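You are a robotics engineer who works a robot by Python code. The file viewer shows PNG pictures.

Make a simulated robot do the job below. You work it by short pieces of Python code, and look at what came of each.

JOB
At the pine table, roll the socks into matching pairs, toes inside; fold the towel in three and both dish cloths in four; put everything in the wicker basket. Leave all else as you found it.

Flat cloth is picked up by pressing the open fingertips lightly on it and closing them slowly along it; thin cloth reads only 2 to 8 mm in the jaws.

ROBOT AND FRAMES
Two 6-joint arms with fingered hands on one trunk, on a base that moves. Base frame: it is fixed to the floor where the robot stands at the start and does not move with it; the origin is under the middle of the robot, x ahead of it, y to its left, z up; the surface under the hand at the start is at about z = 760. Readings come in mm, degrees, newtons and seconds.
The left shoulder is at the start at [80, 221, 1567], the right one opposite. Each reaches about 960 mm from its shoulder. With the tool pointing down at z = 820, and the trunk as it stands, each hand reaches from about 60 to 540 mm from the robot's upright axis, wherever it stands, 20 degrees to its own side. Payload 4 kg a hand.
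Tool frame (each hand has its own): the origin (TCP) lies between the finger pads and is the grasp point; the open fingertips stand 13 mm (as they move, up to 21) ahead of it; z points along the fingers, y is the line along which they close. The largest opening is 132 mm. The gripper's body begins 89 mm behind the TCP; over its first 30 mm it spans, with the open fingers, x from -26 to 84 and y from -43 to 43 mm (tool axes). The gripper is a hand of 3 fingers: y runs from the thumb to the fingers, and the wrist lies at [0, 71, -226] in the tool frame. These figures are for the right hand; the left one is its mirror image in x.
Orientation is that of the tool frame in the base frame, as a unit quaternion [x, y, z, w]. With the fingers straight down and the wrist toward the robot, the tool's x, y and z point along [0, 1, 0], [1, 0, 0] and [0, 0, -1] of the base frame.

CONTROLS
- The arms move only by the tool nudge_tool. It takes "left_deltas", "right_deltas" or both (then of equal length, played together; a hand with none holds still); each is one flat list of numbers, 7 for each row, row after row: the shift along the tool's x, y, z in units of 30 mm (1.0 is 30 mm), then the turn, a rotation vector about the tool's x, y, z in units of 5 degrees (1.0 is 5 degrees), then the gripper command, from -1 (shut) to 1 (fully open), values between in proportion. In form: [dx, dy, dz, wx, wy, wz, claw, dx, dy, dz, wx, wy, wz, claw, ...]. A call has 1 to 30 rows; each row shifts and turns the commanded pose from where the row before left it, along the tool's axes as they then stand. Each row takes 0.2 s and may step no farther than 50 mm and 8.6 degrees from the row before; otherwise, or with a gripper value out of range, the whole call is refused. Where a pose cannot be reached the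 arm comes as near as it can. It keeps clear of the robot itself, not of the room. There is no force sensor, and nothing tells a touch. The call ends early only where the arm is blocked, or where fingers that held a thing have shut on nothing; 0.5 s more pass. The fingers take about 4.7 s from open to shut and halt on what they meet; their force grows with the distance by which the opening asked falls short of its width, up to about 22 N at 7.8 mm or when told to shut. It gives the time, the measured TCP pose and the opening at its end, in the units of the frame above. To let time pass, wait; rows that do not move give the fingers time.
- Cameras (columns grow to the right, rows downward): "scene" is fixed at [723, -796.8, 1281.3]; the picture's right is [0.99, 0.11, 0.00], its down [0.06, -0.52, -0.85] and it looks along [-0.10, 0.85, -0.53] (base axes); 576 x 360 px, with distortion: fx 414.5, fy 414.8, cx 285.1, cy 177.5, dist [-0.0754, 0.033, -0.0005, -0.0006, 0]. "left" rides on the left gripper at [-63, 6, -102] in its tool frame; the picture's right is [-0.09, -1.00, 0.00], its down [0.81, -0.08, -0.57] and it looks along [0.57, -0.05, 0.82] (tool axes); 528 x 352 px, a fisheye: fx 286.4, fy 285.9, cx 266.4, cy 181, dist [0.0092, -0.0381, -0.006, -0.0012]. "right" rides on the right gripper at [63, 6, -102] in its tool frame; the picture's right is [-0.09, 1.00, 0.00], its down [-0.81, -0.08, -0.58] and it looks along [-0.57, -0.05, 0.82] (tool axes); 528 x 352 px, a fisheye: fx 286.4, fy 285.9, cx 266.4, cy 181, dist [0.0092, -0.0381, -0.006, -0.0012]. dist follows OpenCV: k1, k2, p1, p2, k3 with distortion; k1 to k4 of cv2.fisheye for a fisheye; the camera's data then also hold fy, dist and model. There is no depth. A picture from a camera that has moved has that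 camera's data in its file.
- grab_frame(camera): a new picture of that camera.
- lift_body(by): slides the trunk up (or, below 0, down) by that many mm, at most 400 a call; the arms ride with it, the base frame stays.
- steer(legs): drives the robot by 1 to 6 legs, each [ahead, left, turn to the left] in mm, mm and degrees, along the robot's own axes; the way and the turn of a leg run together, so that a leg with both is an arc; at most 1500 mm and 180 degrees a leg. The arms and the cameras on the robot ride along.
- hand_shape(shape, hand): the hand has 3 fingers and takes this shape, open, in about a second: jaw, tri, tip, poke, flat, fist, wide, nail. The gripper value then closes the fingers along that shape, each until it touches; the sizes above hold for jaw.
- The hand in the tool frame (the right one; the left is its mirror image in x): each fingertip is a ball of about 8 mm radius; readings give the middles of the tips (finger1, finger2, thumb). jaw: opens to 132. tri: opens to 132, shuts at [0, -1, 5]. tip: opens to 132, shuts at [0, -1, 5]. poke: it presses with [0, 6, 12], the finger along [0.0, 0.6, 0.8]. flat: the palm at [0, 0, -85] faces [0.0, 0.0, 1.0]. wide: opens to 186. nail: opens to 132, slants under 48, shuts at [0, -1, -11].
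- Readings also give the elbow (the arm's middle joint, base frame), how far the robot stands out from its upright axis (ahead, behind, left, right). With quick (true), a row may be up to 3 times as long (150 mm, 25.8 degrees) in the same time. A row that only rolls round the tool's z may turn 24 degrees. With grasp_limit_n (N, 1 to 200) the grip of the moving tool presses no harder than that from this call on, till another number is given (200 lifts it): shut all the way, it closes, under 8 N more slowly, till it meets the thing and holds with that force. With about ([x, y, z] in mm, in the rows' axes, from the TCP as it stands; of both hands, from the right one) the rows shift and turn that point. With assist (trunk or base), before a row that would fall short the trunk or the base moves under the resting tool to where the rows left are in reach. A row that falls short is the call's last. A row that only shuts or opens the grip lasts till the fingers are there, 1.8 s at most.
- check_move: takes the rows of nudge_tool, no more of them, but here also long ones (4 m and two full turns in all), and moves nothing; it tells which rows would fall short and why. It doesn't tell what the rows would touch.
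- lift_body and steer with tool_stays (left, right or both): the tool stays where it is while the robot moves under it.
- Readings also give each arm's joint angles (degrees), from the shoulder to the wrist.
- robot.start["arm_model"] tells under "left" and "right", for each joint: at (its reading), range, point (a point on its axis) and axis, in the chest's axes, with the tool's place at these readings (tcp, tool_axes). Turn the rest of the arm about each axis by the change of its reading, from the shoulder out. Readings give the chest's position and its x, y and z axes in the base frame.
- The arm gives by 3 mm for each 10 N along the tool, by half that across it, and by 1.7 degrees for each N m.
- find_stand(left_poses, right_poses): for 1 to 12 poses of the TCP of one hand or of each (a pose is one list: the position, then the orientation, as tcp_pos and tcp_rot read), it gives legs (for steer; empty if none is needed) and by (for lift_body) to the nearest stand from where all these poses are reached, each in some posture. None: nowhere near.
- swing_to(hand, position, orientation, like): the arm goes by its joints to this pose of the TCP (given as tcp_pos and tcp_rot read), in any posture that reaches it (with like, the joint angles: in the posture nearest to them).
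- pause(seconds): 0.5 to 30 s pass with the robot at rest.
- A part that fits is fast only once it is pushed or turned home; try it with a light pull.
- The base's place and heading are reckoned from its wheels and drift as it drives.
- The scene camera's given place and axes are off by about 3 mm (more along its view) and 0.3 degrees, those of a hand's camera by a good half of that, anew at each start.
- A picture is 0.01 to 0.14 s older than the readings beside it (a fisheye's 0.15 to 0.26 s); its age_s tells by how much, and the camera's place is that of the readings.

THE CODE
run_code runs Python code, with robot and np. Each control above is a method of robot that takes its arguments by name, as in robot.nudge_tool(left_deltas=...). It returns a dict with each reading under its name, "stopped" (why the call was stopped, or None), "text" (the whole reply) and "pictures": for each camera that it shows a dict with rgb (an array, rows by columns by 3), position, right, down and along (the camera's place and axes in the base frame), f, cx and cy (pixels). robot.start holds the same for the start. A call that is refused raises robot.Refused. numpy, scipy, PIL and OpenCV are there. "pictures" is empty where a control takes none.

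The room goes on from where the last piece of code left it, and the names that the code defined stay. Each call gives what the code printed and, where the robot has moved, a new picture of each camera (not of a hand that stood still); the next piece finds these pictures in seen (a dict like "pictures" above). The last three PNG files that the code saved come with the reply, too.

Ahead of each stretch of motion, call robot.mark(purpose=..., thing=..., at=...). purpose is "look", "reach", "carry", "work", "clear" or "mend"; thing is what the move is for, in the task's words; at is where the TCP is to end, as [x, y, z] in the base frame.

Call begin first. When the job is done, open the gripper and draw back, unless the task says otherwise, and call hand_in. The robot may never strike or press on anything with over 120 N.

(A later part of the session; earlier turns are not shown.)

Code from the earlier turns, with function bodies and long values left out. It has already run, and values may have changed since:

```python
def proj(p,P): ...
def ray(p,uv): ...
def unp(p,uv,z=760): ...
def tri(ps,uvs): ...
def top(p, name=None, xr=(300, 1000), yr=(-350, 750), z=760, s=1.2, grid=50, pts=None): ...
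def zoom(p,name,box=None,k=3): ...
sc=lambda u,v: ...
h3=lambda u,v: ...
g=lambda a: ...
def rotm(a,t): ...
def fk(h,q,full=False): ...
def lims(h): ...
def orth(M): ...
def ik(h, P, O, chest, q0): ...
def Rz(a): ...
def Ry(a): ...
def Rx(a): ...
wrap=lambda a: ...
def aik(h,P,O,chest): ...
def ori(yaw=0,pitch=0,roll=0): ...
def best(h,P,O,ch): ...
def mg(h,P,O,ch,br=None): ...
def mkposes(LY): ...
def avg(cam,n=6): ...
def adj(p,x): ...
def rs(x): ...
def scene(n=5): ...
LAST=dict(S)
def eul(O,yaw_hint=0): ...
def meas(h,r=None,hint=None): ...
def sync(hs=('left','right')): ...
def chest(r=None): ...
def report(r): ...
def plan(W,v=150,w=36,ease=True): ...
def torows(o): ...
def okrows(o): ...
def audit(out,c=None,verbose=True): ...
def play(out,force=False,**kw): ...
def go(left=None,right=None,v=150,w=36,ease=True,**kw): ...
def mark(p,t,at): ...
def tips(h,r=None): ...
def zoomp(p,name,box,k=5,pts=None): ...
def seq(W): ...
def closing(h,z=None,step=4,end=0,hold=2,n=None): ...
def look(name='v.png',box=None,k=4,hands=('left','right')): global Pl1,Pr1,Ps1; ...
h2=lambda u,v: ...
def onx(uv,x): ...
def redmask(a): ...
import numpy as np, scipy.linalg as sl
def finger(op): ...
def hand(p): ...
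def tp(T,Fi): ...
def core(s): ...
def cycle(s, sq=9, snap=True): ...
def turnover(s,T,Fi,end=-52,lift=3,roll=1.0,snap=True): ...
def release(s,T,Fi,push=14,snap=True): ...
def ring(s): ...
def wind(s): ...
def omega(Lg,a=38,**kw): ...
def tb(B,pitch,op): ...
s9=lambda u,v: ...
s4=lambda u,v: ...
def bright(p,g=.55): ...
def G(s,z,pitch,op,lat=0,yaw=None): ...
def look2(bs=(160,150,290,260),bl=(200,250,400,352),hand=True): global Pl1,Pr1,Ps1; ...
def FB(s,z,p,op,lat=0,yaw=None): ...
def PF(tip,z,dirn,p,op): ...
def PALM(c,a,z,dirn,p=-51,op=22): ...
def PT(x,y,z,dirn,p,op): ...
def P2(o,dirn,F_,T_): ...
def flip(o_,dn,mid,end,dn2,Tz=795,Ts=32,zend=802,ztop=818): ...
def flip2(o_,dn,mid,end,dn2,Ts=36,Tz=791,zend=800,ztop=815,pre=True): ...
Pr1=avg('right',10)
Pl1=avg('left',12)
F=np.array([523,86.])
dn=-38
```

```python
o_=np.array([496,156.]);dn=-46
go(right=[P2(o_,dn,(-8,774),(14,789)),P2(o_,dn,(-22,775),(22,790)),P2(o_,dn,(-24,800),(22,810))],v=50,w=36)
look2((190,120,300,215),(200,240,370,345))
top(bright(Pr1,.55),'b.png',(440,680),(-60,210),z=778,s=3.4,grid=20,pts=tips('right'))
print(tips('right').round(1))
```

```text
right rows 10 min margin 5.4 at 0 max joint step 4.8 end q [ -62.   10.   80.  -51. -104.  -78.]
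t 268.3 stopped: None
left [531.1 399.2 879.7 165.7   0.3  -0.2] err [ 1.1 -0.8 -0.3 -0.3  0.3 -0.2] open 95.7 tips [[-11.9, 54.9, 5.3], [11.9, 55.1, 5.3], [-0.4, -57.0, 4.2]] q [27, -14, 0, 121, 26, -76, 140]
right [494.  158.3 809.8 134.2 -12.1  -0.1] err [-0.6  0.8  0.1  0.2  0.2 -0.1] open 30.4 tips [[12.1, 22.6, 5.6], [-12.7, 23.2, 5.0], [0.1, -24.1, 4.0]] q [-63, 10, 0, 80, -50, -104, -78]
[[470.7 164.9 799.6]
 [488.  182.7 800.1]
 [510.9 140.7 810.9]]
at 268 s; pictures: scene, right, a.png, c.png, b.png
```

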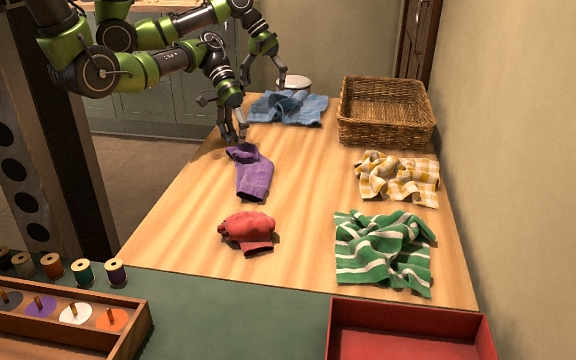

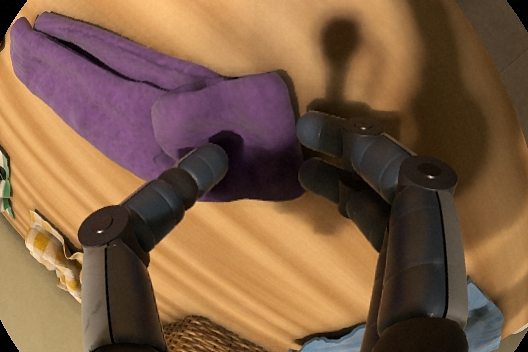

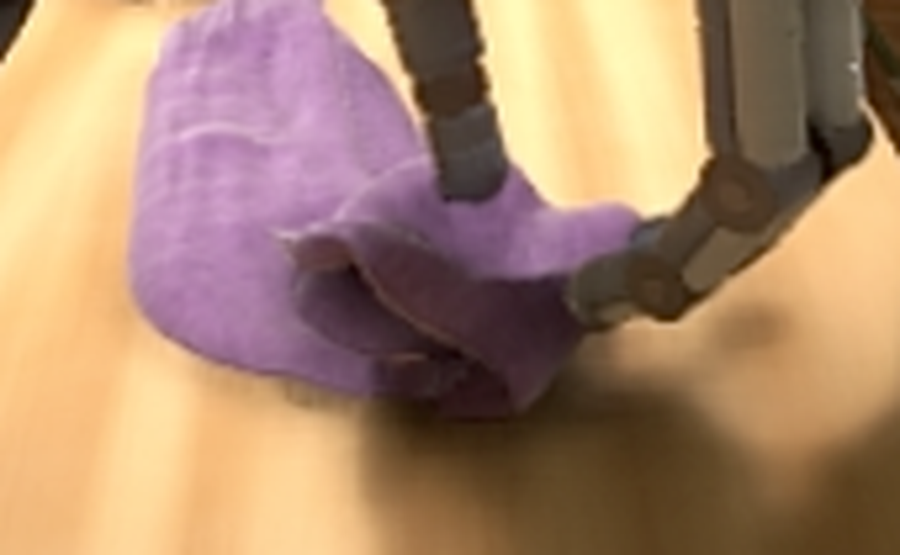

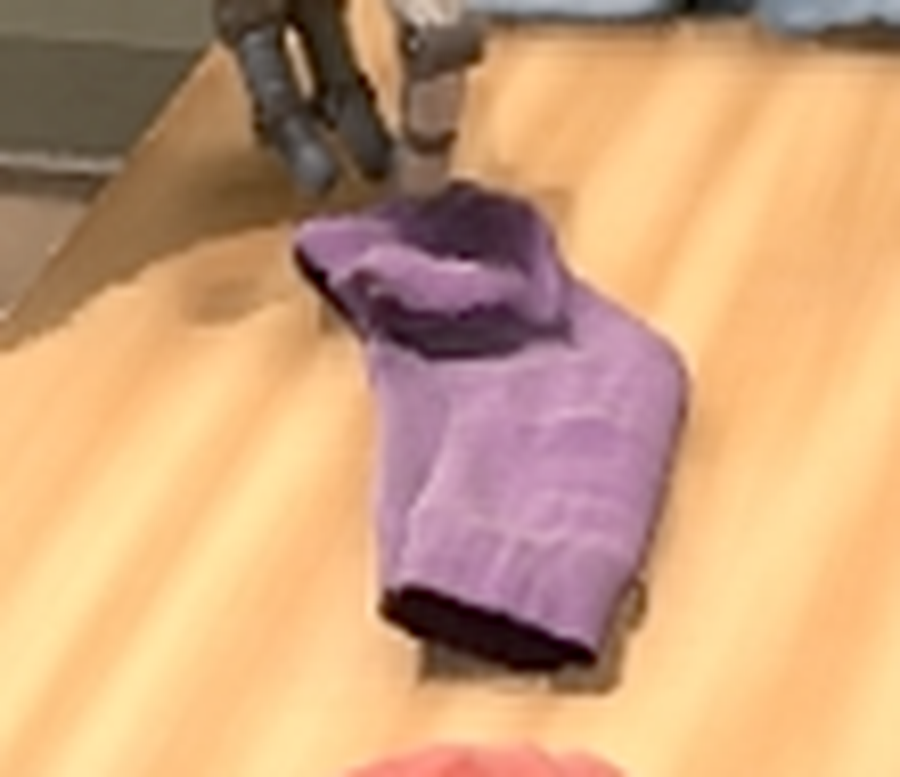

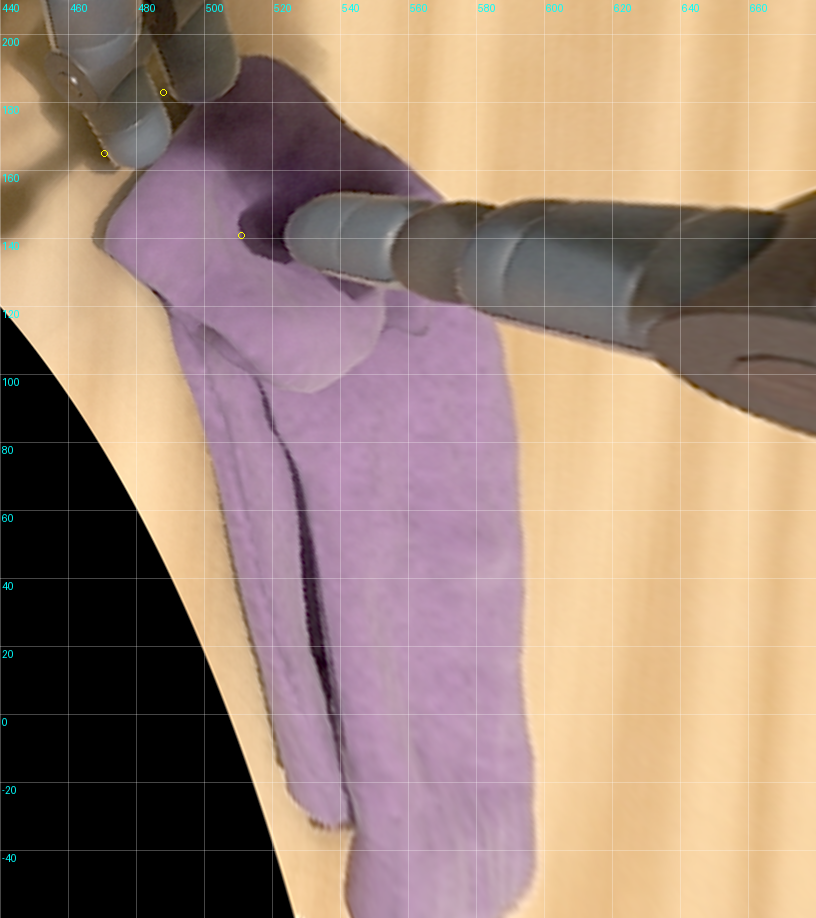

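```python
o_=np.array([492,165.]);dn=-43
W=[P2(o_,dn,(-12,806),(47,810)),P2(o_,dn,(-16,800),(47,794)),P2(o_,dn,(-30,786),(26,792)),P2(o_,dn,(-36,776),(8,790))]
print(audit(plan({'right':W},45,30)))
go(right=W,v=45,w=30)
look2((190,120,300,215),(170,220,340,335))
top(bright(Pr1,.55),'b.png',(420,660),(-60,230),z=778,s=3.4,grid=20,pts=tips('right'))
print(tips('right').round(1))
```

```text
right rows 10 min margin 10.7 at 0 max joint step 6.0 end q [ -67.   13.   70.  -54. -103.  -73.]
10.74041995082338
right rows 10 min margin 10.7 at 0 max joint step 6.0 end q [ -67.   13.   70.  -54. -103.  -73.]
t 271.3 stopped: None
left [531.1 399.3 879.7 165.7   0.3  -0.2] err [ 1.1 -0.7 -0.3 -0.3  0.3 -0.2] open 95.7 tips [[-11.9, 54.9, 5.3], [11.9, 55.1, 5.3], [-0.4, -57.0, 4.2]] q [27, -14, 0, 121, 26, -76, 140]
right [480.6 177.  787.8 137.1 -17.5  -0.2] err [-0.1  1.5  0.2  0.1  0.1 -0.2] open 29.1 tips [[12.1, 22.6, 5.6], [-12.7, 23.2, 5.0], [0.1, -24.1, 4.0]] q [-68, 13, 0, 71, -54, -104, -73]
[[457.8 181.7 775.6]
 [474.1 200.4 776.1]
 [498.3 160.5 791.2]]
at 271 s; pictures: scene, right, a.png, c.png, b.png
```

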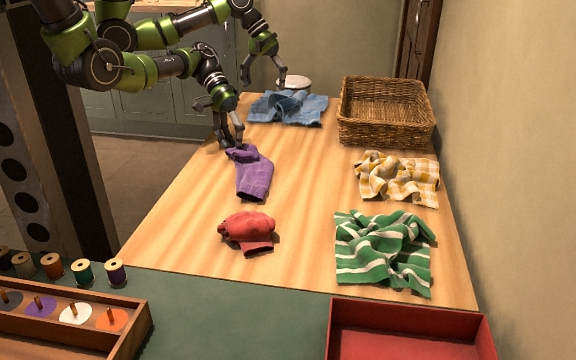

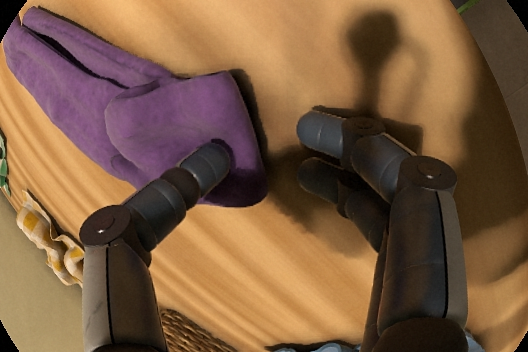

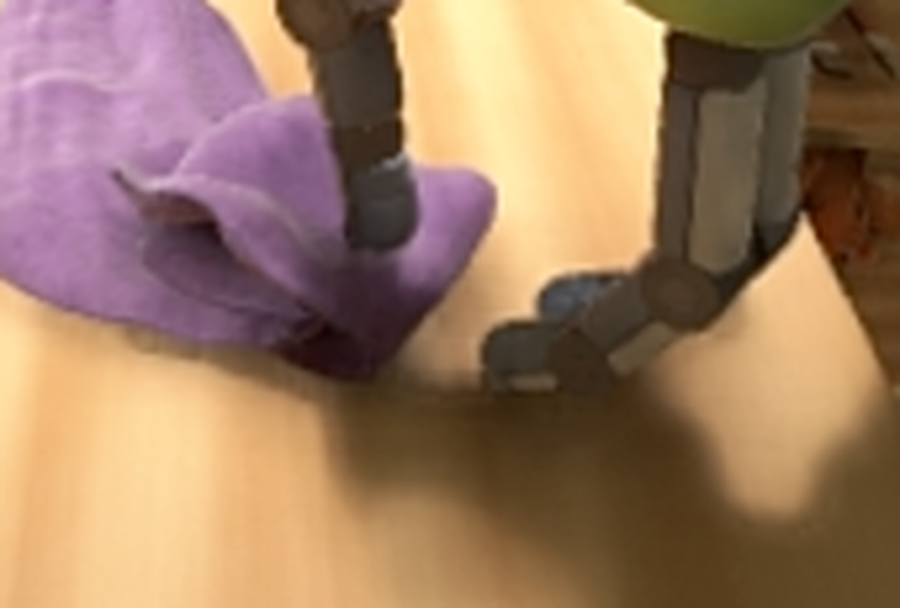

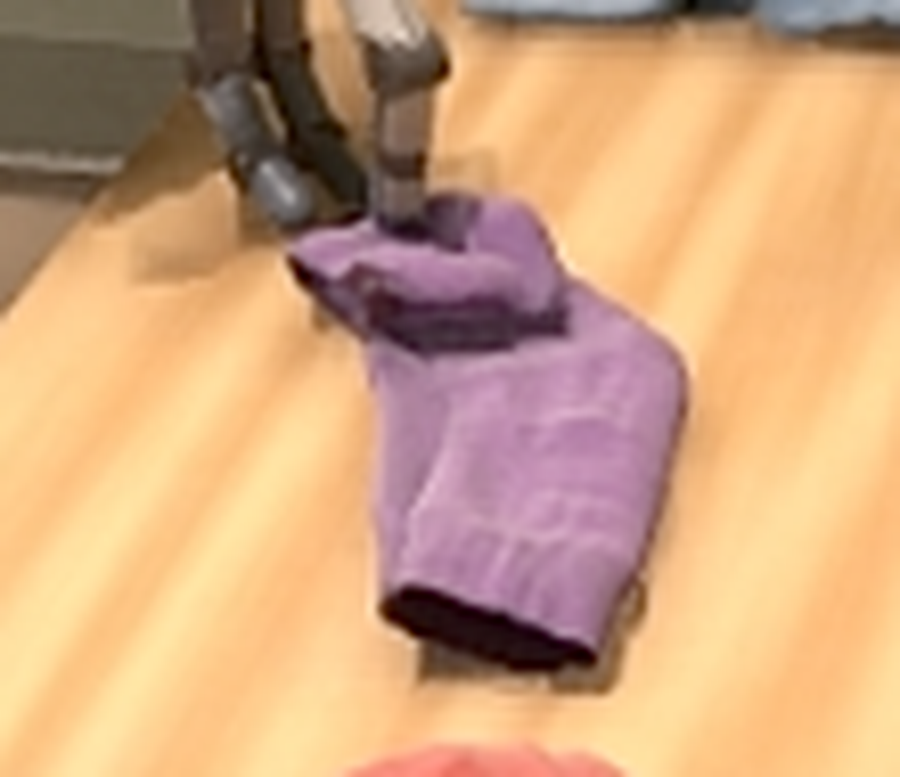

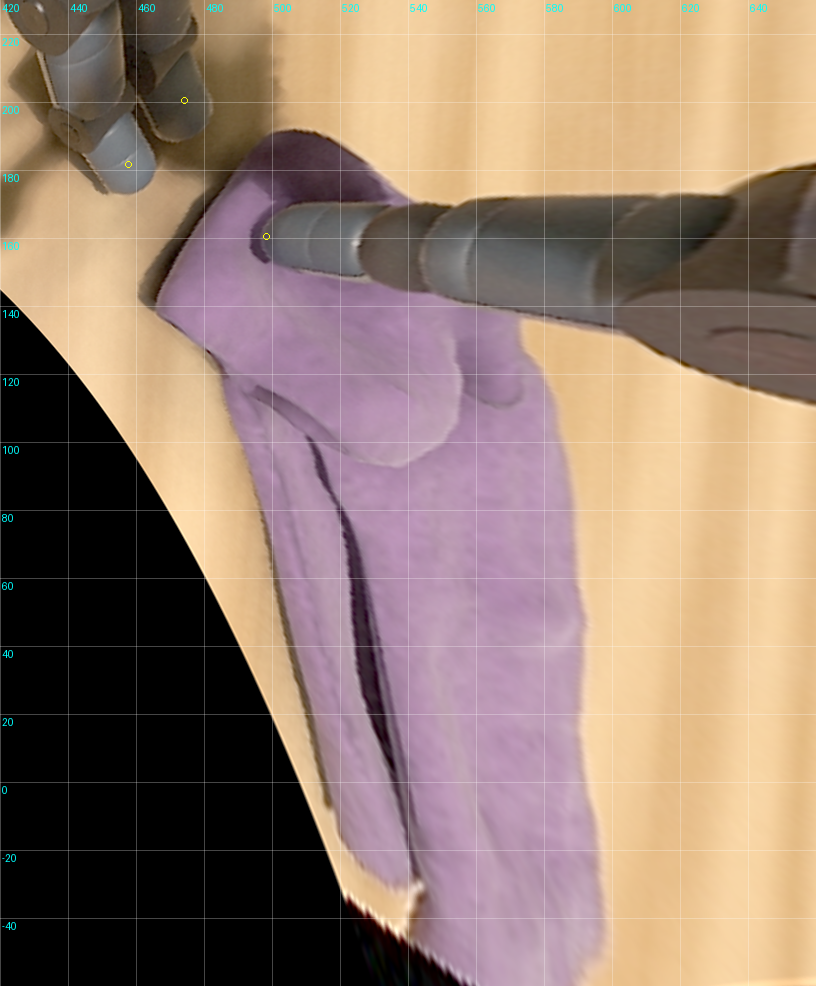

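```python
ch=chest();print(ch, lims('right'))
for h in ('right','left'):
  for P,yw in [((510,147,790),-43),((540,115,800),-50),((555,70,800),-70),((560,20,800),-85)]:
    print(h,P,yw,[(p,round(mg(h,P,ori(yw,p,0),ch))) for p in (40,25,0,-20,-40,-55,-65)])
for p in (20,0,-30,-55):
    print(p,[(t[0].round(),round(t[1]),t[2].round(),t[3].round()) for t in aik('right',(520,135,795),ori(-45,p,0),ch)])
```

```text
(array([ 131. ,   68. , 1416.9]), np.float64(0.1088618500778896)) [[-107.  107.]
 [ -66.  124.]
 [   2.  147.]
 [-164.  164.]
 [-115.  115.]
 [-172.  172.]]
right (510, 147, 790) -43 [(40, 26), (25, 24), (0, 17), (-20, 11), (-40, 5), (-55, -99), (-65, -99)]
right (540, 115, 800) -50 [(40, 24), (25, 22), (0, 17), (-20, 11), (-40, 5), (-55, -99), (-65, -99)]
right (555, 70, 800) -70 [(40, 25), (25, 26), (0, 25), (-20, 20), (-40, 13), (-55, 6), (-65, -99)]
right (560, 20, 800) -85 [(40, 24), (25, 27), (0, 29), (-20, 26), (-40, 19), (-55, 11), (-65, 5)]
left (510, 147, 790) -43 [(40, 26), (25, 8), (0, -15), (-20, -24), (-40, -99), (-55, -99), (-65, -99)]
left (540, 115, 800) -50 [(40, 23), (25, 6), (0, -14), (-20, -22), (-40, -99), (-55, -99), (-65, -99)]
left (555, 70, 800) -70 [(40, 22), (25, 9), (0, -8), (-20, -14), (-40, -99), (-55, -99), (-65, -99)]
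left (560, 20, 800) -85 [(40, 23), (25, 12), (0, -2), (-20, -7), (-40, -99), (-55, -99), (-65, -99)]
20 [(array([-44.,   7.,  87.,  20., -93.,  90.]), 22, array([ 266.,  -97., 1049.]), array([ 512.,  143., 1031.])), (array([ -44.,    7.,   87., -160.,   93.,  -90.]), 4, array([ 266.,  -97., 1049.]), array([ 512.,  143., 1031.]))]
0 [(array([-33.,   8.,  83.,  40., -98.,  82.]), 17, array([ 284., -103., 1051.]), array([ 570.,   85., 1021.])), (array([ -33.,    8.,   83., -140.,   98.,  -98.]), 17, array([ 284., -103., 1051.]), array([ 570.,   85., 1021.]))]
-30 [(array([ -21.,   16.,   61.,   64., -108.,   69.]), 7, array([ 339., -103., 1067.]), array([643.,  12., 955.])), (array([ -21.,   16.,   61., -116.,  108., -111.]), 7, array([ 339., -103., 1067.]), array([643.,  12., 955.]))]
-55 []
at 271 s; pictures: none, as the robot has not moved
```

```python
o_=np.array([485,166.]);dn=-43
mark('work','roll the purple socks',(553,48,800))
go(right=[P2(o_,dn,(-12,770.5),(20,788)),PT(493,158.5,782,dn,-30,0)],v=50,w=30,grasp_limit_n=10)
print(LAST['right_opening'])
if LAST['right_opening']>4:
    go(right=[PT(502,149,815,-46,-8,0),PT(535,113,842,-57,26,0),PT(550,70,828,-70,54,0),PT(555,45,801,-76,60,0)],v=70,w=40)
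look2((190,120,300,215),(200,240,370,345))
print(tips('right').round(1))
```

```text
right rows 7 min margin 9.3 at 3 max joint step 5.7 end q [ -70.   16.   59.  -64. -105.  -67.]
t 273.8 stopped: None
left [531.1 399.3 879.7 165.7   0.3  -0.2] err [ 1.1 -0.7 -0.3 -0.3  0.3 -0.2] open 95.7 tips [[-11.9, 54.9, 5.3], [11.9, 55.1, 5.3], [-0.4, -57.0, 4.2]] q [27, -14, 0, 121, 26, -76, 140]
right [492.2 159.2 781.4 137.  -29.6  -0. ] err [-0.8  0.7 -0.6  0.   0.4 -0. ] open 0.0 tips [[12.1, 6.5, 5.9], [-11.6, 5.4, 7.5], [-0.3, -8.2, 5.0]] q [-70, 15, 0, 60, -64, -106, -68]
0.0
[[481.9 152.2 773.1]
 [499.4 168.4 772.2]
 [499.4 152.9 781.1]]
at 275 s; pictures: scene, right, a.png, b.png, c.png
```

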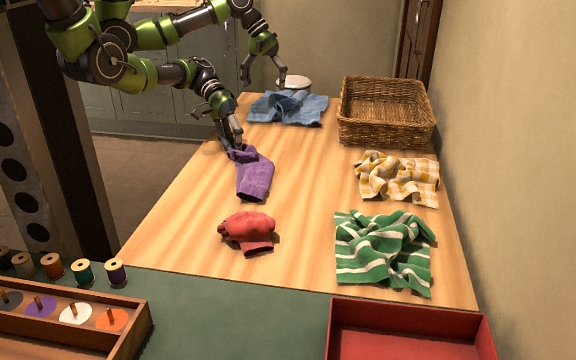

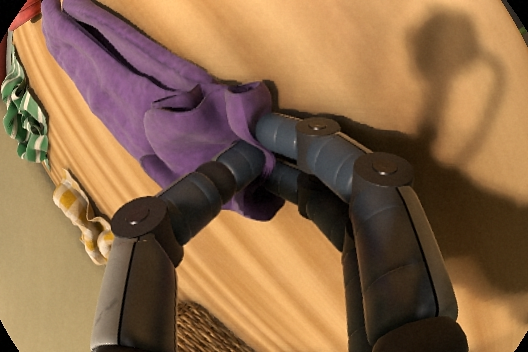

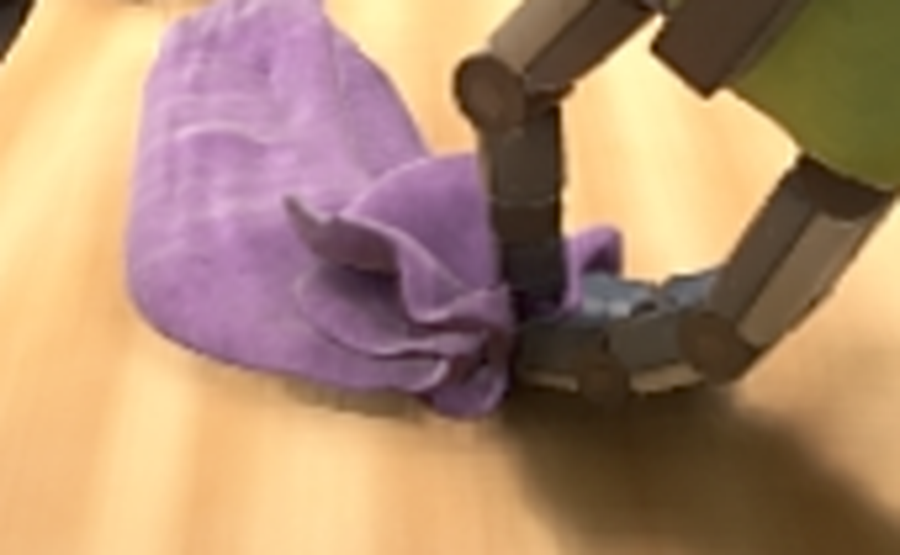

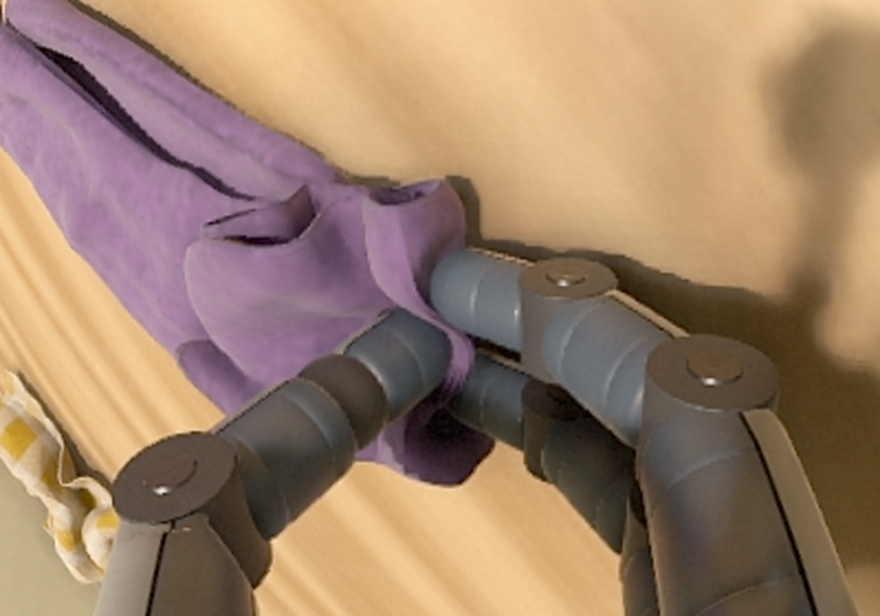

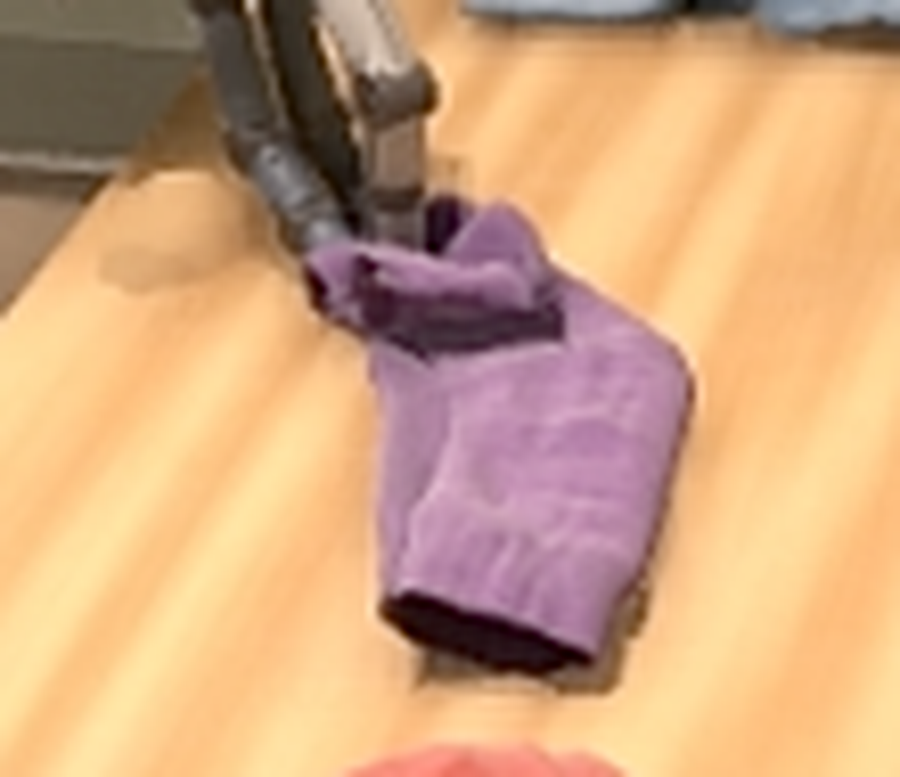

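```python
go(right=[PT(502,149,815,-46,-8,0),PT(531,118,840,-56,24,0)],v=70,w=40,grasp_limit_n=200)
look2((190,120,300,215),(200,240,370,345))
print(tips('right').round(1))
```

```text
right rows 8 min margin 9.7 at 0 max joint step 9.6 end q [ -36.    6.   95.  -16. -101.  -91.]
t 276.6 stopped: None
left [530.9 398.8 879.9 165.7   0.2  -0.1] err [ 0.9 -1.2 -0.1 -0.3  0.2 -0.1] open 95.7 tips [[-11.9, 54.9, 5.3], [11.9, 55.1, 5.3], [-0.4, -57.0, 4.2]] q [27, -14, 0, 121, 26, -76, 140]
right [530.6 118.3 839.7 124.1  23.9   0. ] err [-0.4  0.3 -0.3  0.1 -0.1  0. ] open 0.0 tips [[11.7, 4.9, 6.1], [-11.9, 5.5, 6.2], [-0.2, -5.8, 5.2]] q [-37, 6, 0, 95, -16, -101, -90]
[[517.  117.5 836.1]
 [536.2 131.2 836.3]
 [532.6 115.8 832.6]]
at 277 s; pictures: scene, right, a.png, b.png, c.png
```

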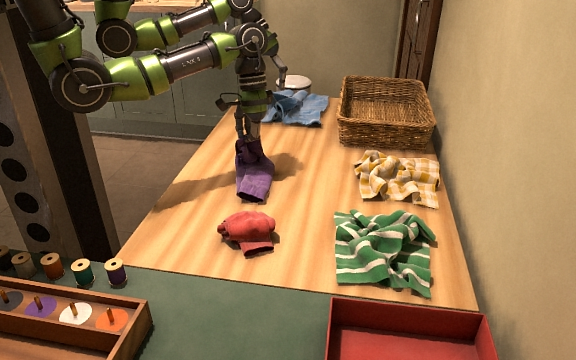

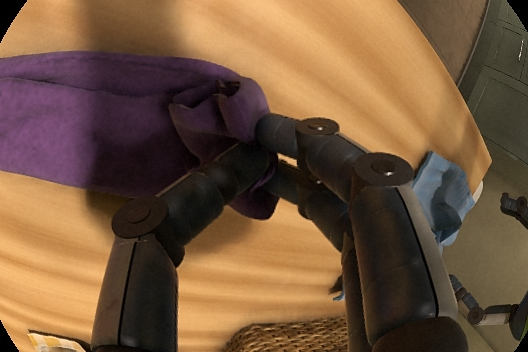

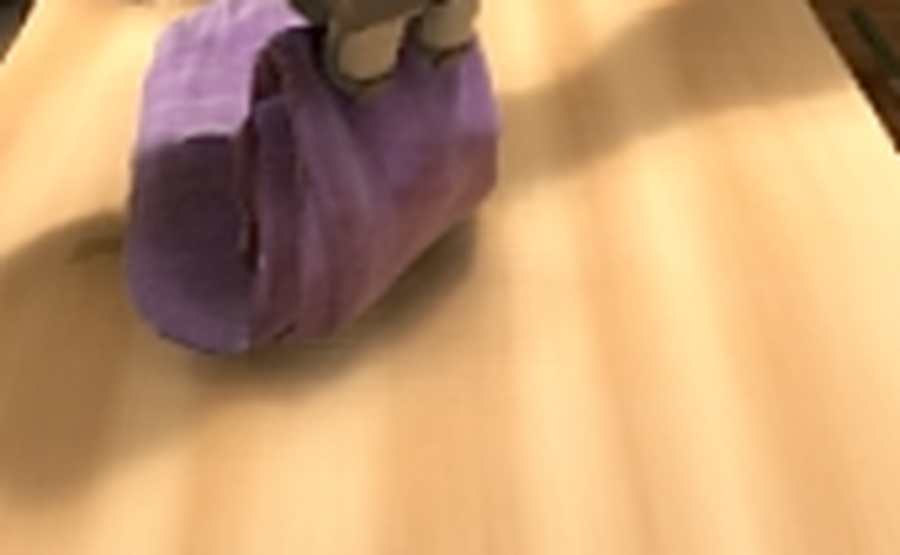

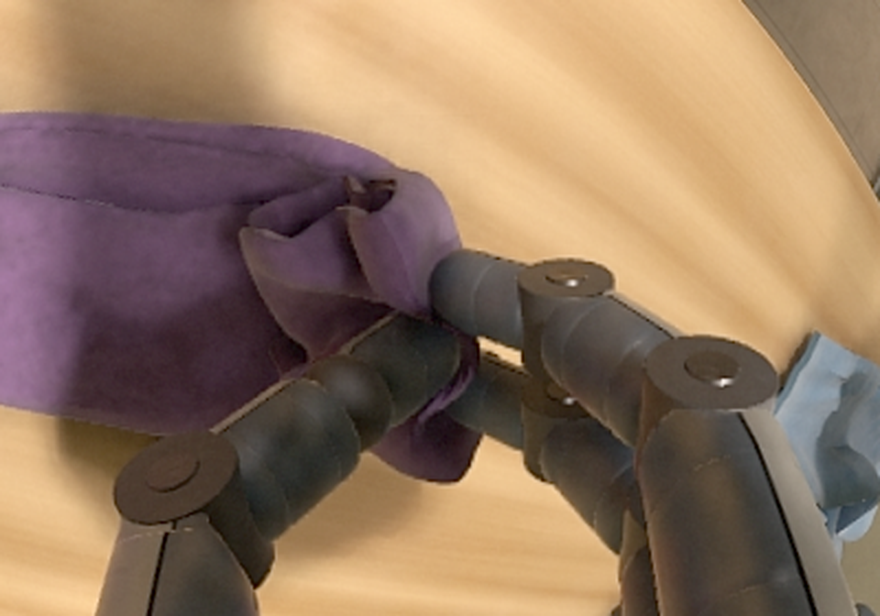

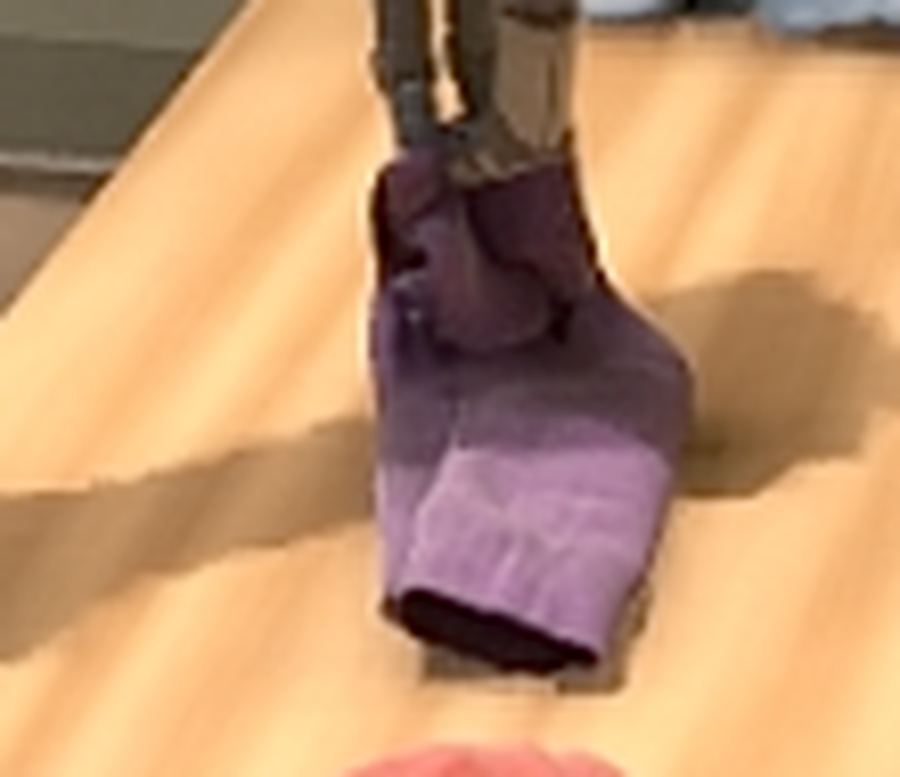

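```python
go(right=[PT(541,98,836,-63,46,0),PT(549,74,824,-70,60,0),PT(553,54,806,-74,62,0)],v=60,w=40)
look2((190,120,300,215),(200,240,370,345))
print(tips('right').round(1))
```

```text
right rows 9 min margin 14.2 at 0 max joint step 7.6 end q [  -7.    3.   82.   22.  -88. -100.]
t 279.6 stopped: None
left [531.  398.6 880.  165.7   0.3  -0.2] err [ 1.  -1.4  0.  -0.3  0.3 -0.2] open 95.7 tips [[-11.9, 54.9, 5.3], [11.9, 55.1, 5.3], [-0.4, -57.0, 4.2]] q [27, -14, 0, 121, 26, -76, 140]
right [552.8  55.3 805.9 106.3  62.3  -0. ] err [-0.2  1.3 -0.1  0.3  0.3 -0. ] open 0.0 tips [[11.7, 4.9, 6.1], [-11.9, 5.5, 6.2], [-0.2, -6.1, 3.9]] q [-7, 2, 0, 82, 22, -88, -100]
[[539.4  59.4 807.4]
 [562.   66.4 807.9]
 [552.8  55.9 798.7]]
at 280 s; pictures: scene, right, a.png, b.png, c.png
```

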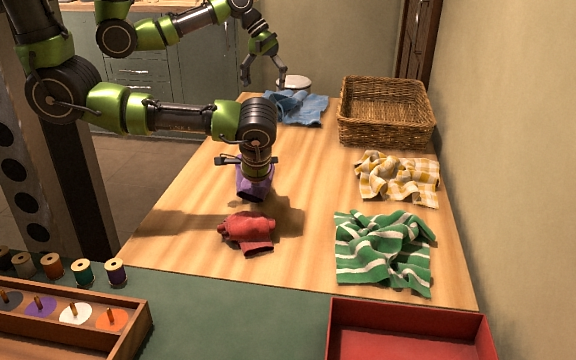

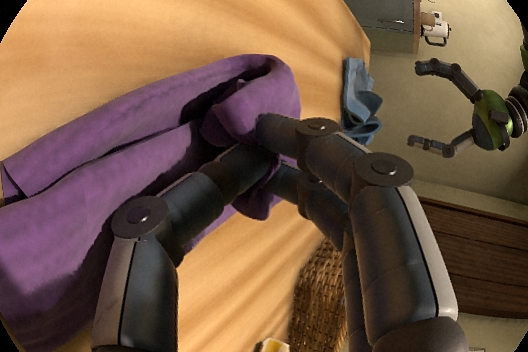

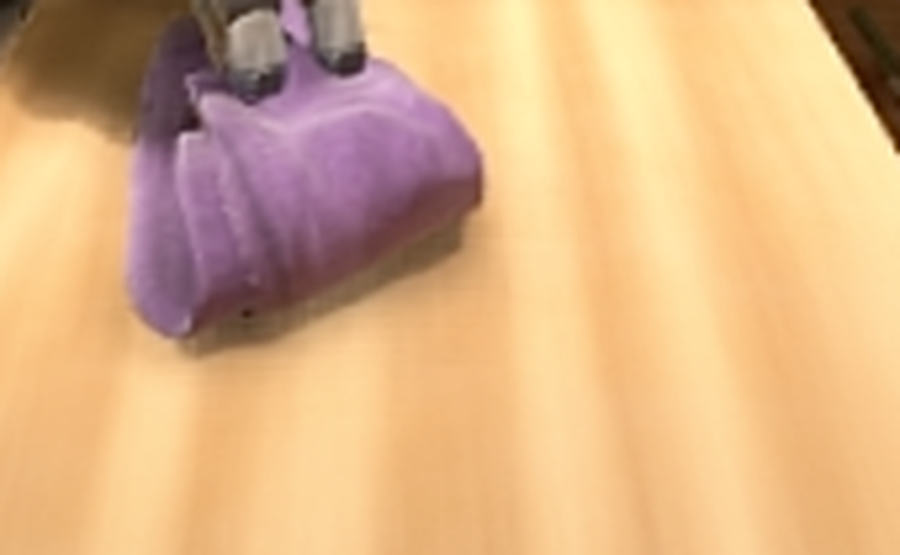

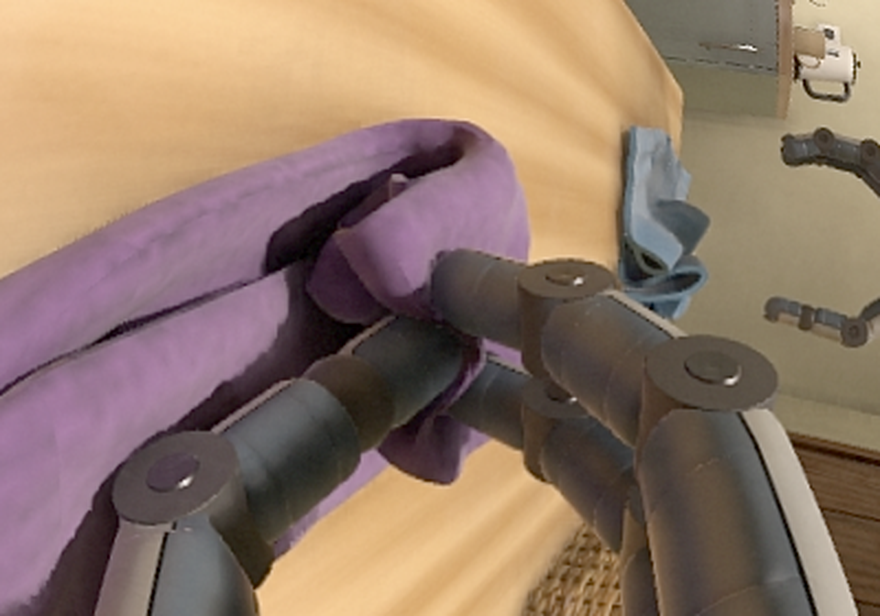

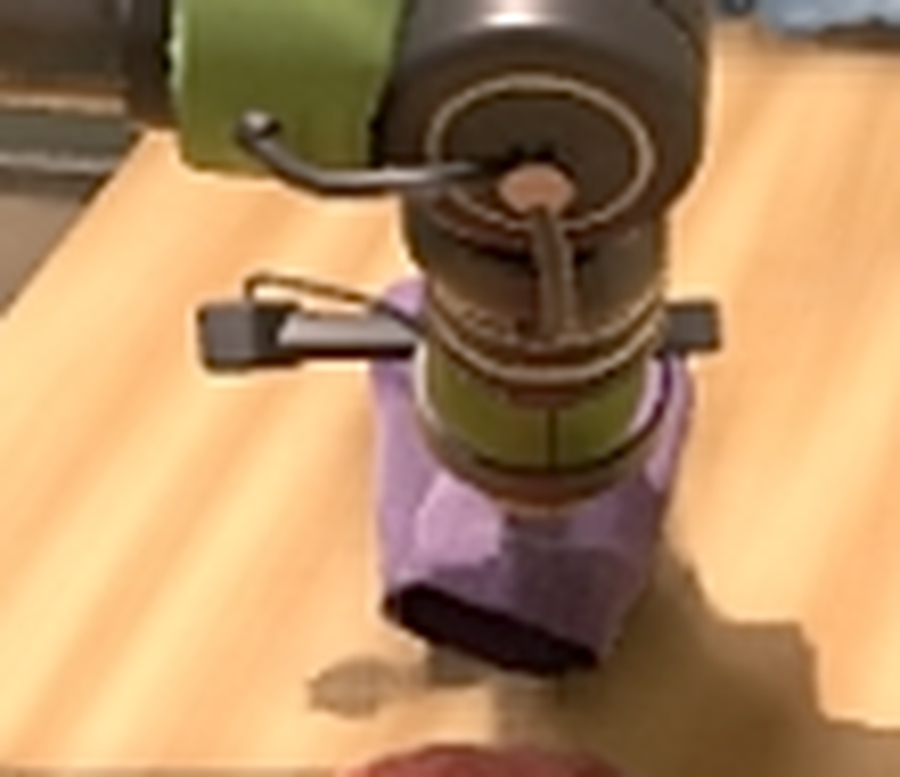

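```python
Pr1=avg('right',14)
a=zoomp(bright(Pr1,.45),'a.png',(150,40,330,240),5.5);a.rotate(90,expand=True).save('a.png')
top(bright(Pr1,.5),'b.png',(470,650),(-60,160),z=780,s=4.4,grid=20,pts=tips('right'))
top(bright(Pl1,.7),'c.png',(470,650),(-60,160),z=780,s=4.4,grid=20,pts=tips('right'))
d=np.array([np.cos(np.radians(-74)),np.sin(np.radians(-74))]);n=np.array([-d[1],d[0]])
T=np.array(LAST['right_tcp_pos'])
for uv in [(308,285),(340,322),(338,232),(398,178),(455,155)]:
    for z in (772,778,784,795,805):
        q=unp(Pr1,[(60+uv[0]/2.2,uv[1]/2.2)],z)[0]
        print(uv,z,'s',round((q[:2]-T[:2])@d,1),'lat',round((q[:2]-T[:2])@n,1),end=' | ')
    print()
```

```text
(308, 285) 772 s -0.2 lat -12.4 | (308, 285) 778 s 5.9 lat -16.0 | (308, 285) 784 s 12.1 lat -19.5 | (308, 285) 795 s 23.4 lat -25.9 | (308, 285) 805 s 33.6 lat -31.9 | 
(340, 322) 772 s -7.8 lat 0.5 | (340, 322) 778 s -1.1 lat -4.1 | (340, 322) 784 s 5.6 lat -8.5 | (340, 322) 795 s 17.8 lat -16.6 | (340, 322) 805 s 28.9 lat -23.9 | 
(338, 232) 772 s -12.8 lat -19.4 | (338, 232) 778 s -5.7 lat -22.5 | (338, 232) 784 s 1.3 lat -25.6 | (338, 232) 795 s 14.2 lat -31.1 | (338, 232) 805 s 25.8 lat -36.2 | 
(398, 178) 772 s -38.6 lat -24.2 | (398, 178) 778 s -29.8 lat -26.9 | (398, 178) 784 s -20.9 lat -29.7 | (398, 178) 795 s -4.7 lat -34.6 | (398, 178) 805 s 10.0 lat -39.2 | 
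(455, 155) 772 s -68.5 lat -22.7 | (455, 155) 778 s -57.6 lat -25.5 | (455, 155) 784 s -46.6 lat -28.3 | (455, 155) 795 s -26.7 lat -33.4 | (455, 155) 805 s -8.4 lat -38.2 |
at 280 s; pictures: a.png, b.png, c.png
```

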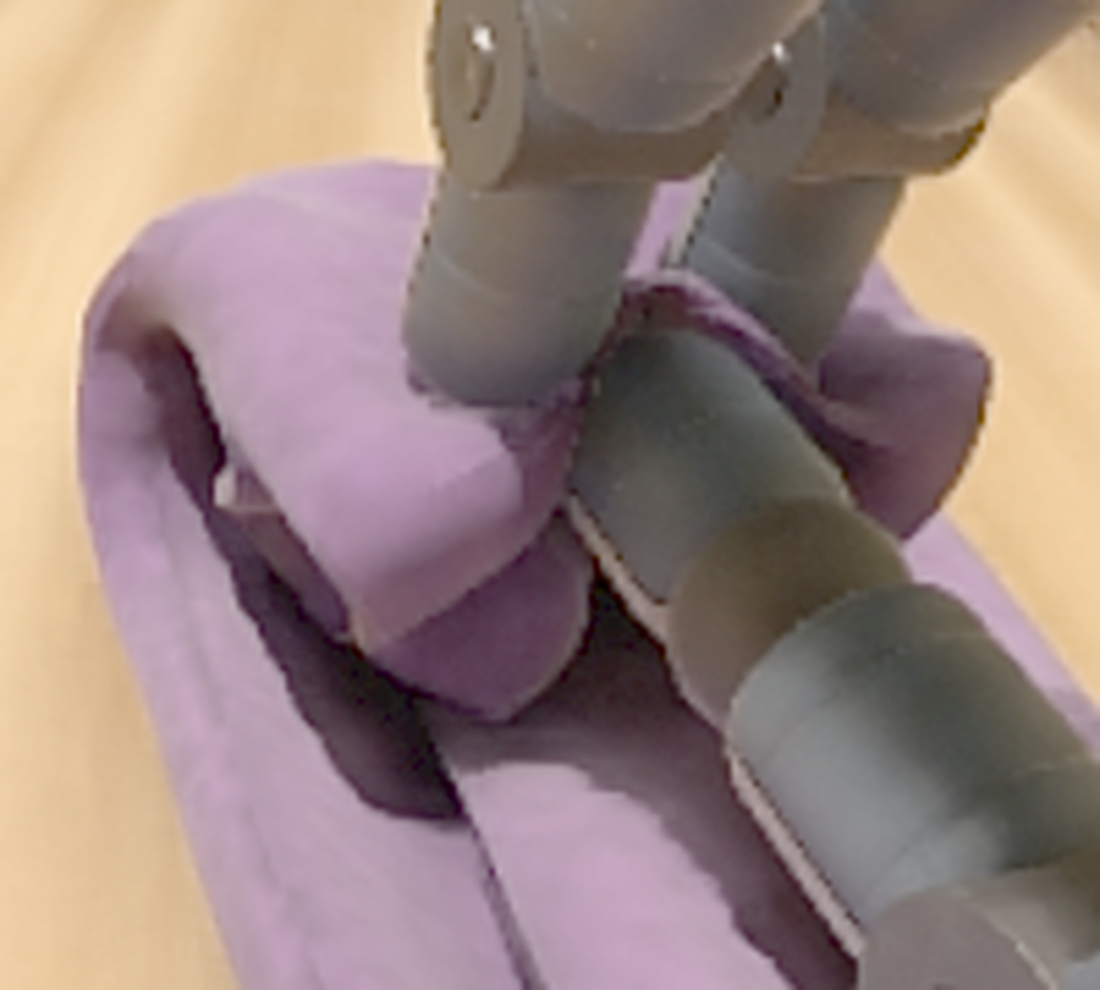

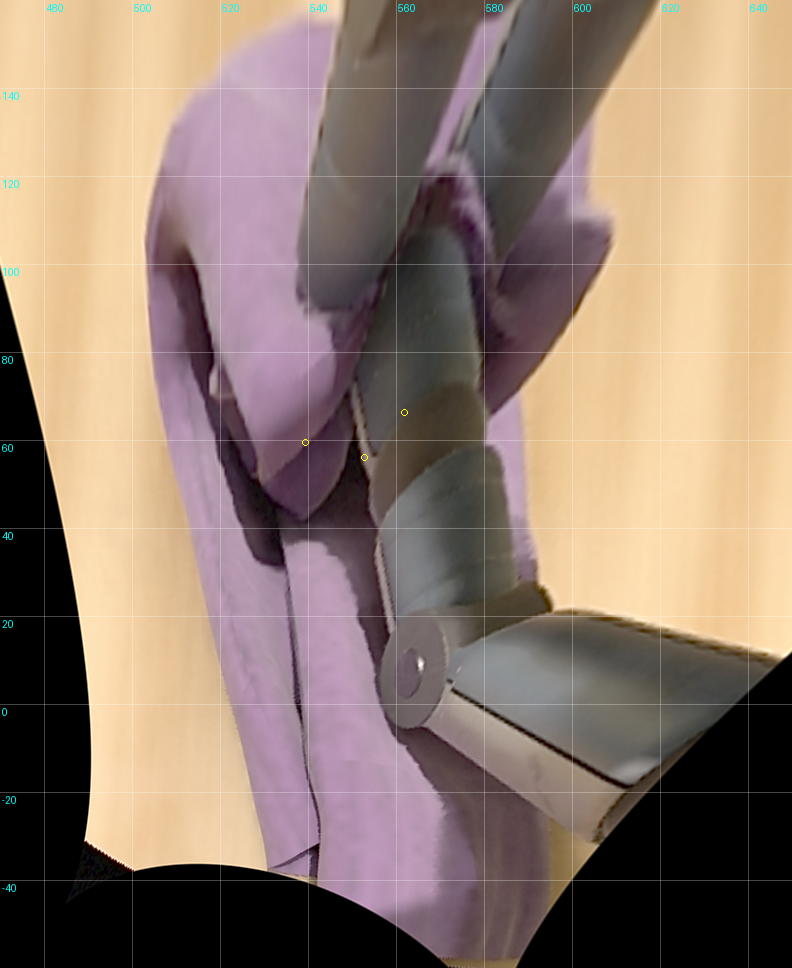

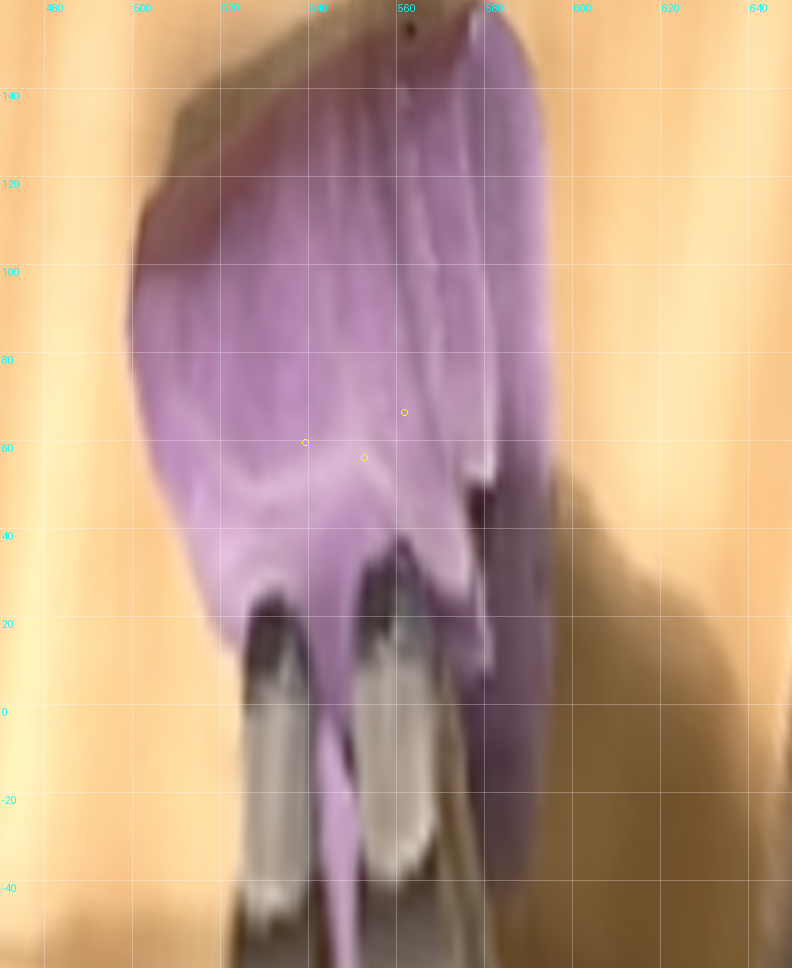

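```python
mark('mend','roll the purple socks',(538,104,838))
W=[PT(547,78,830,-68,72,0),PT(537,106,843,-62,86,0),PT(540,100,833,-63,86,0)]
print(audit(plan({'right':W},60,40)))
go(right=W,v=60,w=40)
look2((190,120,300,215),(200,240,370,345))
print(tips('right').round(1))
```

```text
right rows 8 min margin 23.0 at 6 max joint step 6.2 end q [  -8.   13.   59.   43.  -91. -116.]
23.022304008211663
right rows 8 min margin 23.0 at 6 max joint step 6.2 end q [  -8.   13.   59.   43.  -91. -116.]
t 281.8 stopped: None
left [530.9 398.7 879.9 165.7   0.3  -0.2] err [ 0.9 -1.3 -0.1 -0.3  0.3 -0.2] open 95.7 tips [[-11.9, 54.9, 5.3], [11.9, 55.1, 5.3], [-0.4, -57.0, 4.2]] q [27, -14, 0, 121, 26, -76, 140]
right [539.8 101.  832.8 119.7  86.2  -2.5] err [-0.2  1.  -0.2  2.7  0.2 -2.5] open 0.0 tips [[11.7, 4.9, 6.1], [-11.9, 5.5, 6.2], [-0.2, -6.1, 3.9]] q [-8, 13, 0, 60, 43, -91, -116]
[[526.5 101.3 837.3]
 [547.4 112.3 837.9]
 [538.4 104.2 826.5]]
at 282 s; pictures: scene, right, a.png, b.png, c.png
```

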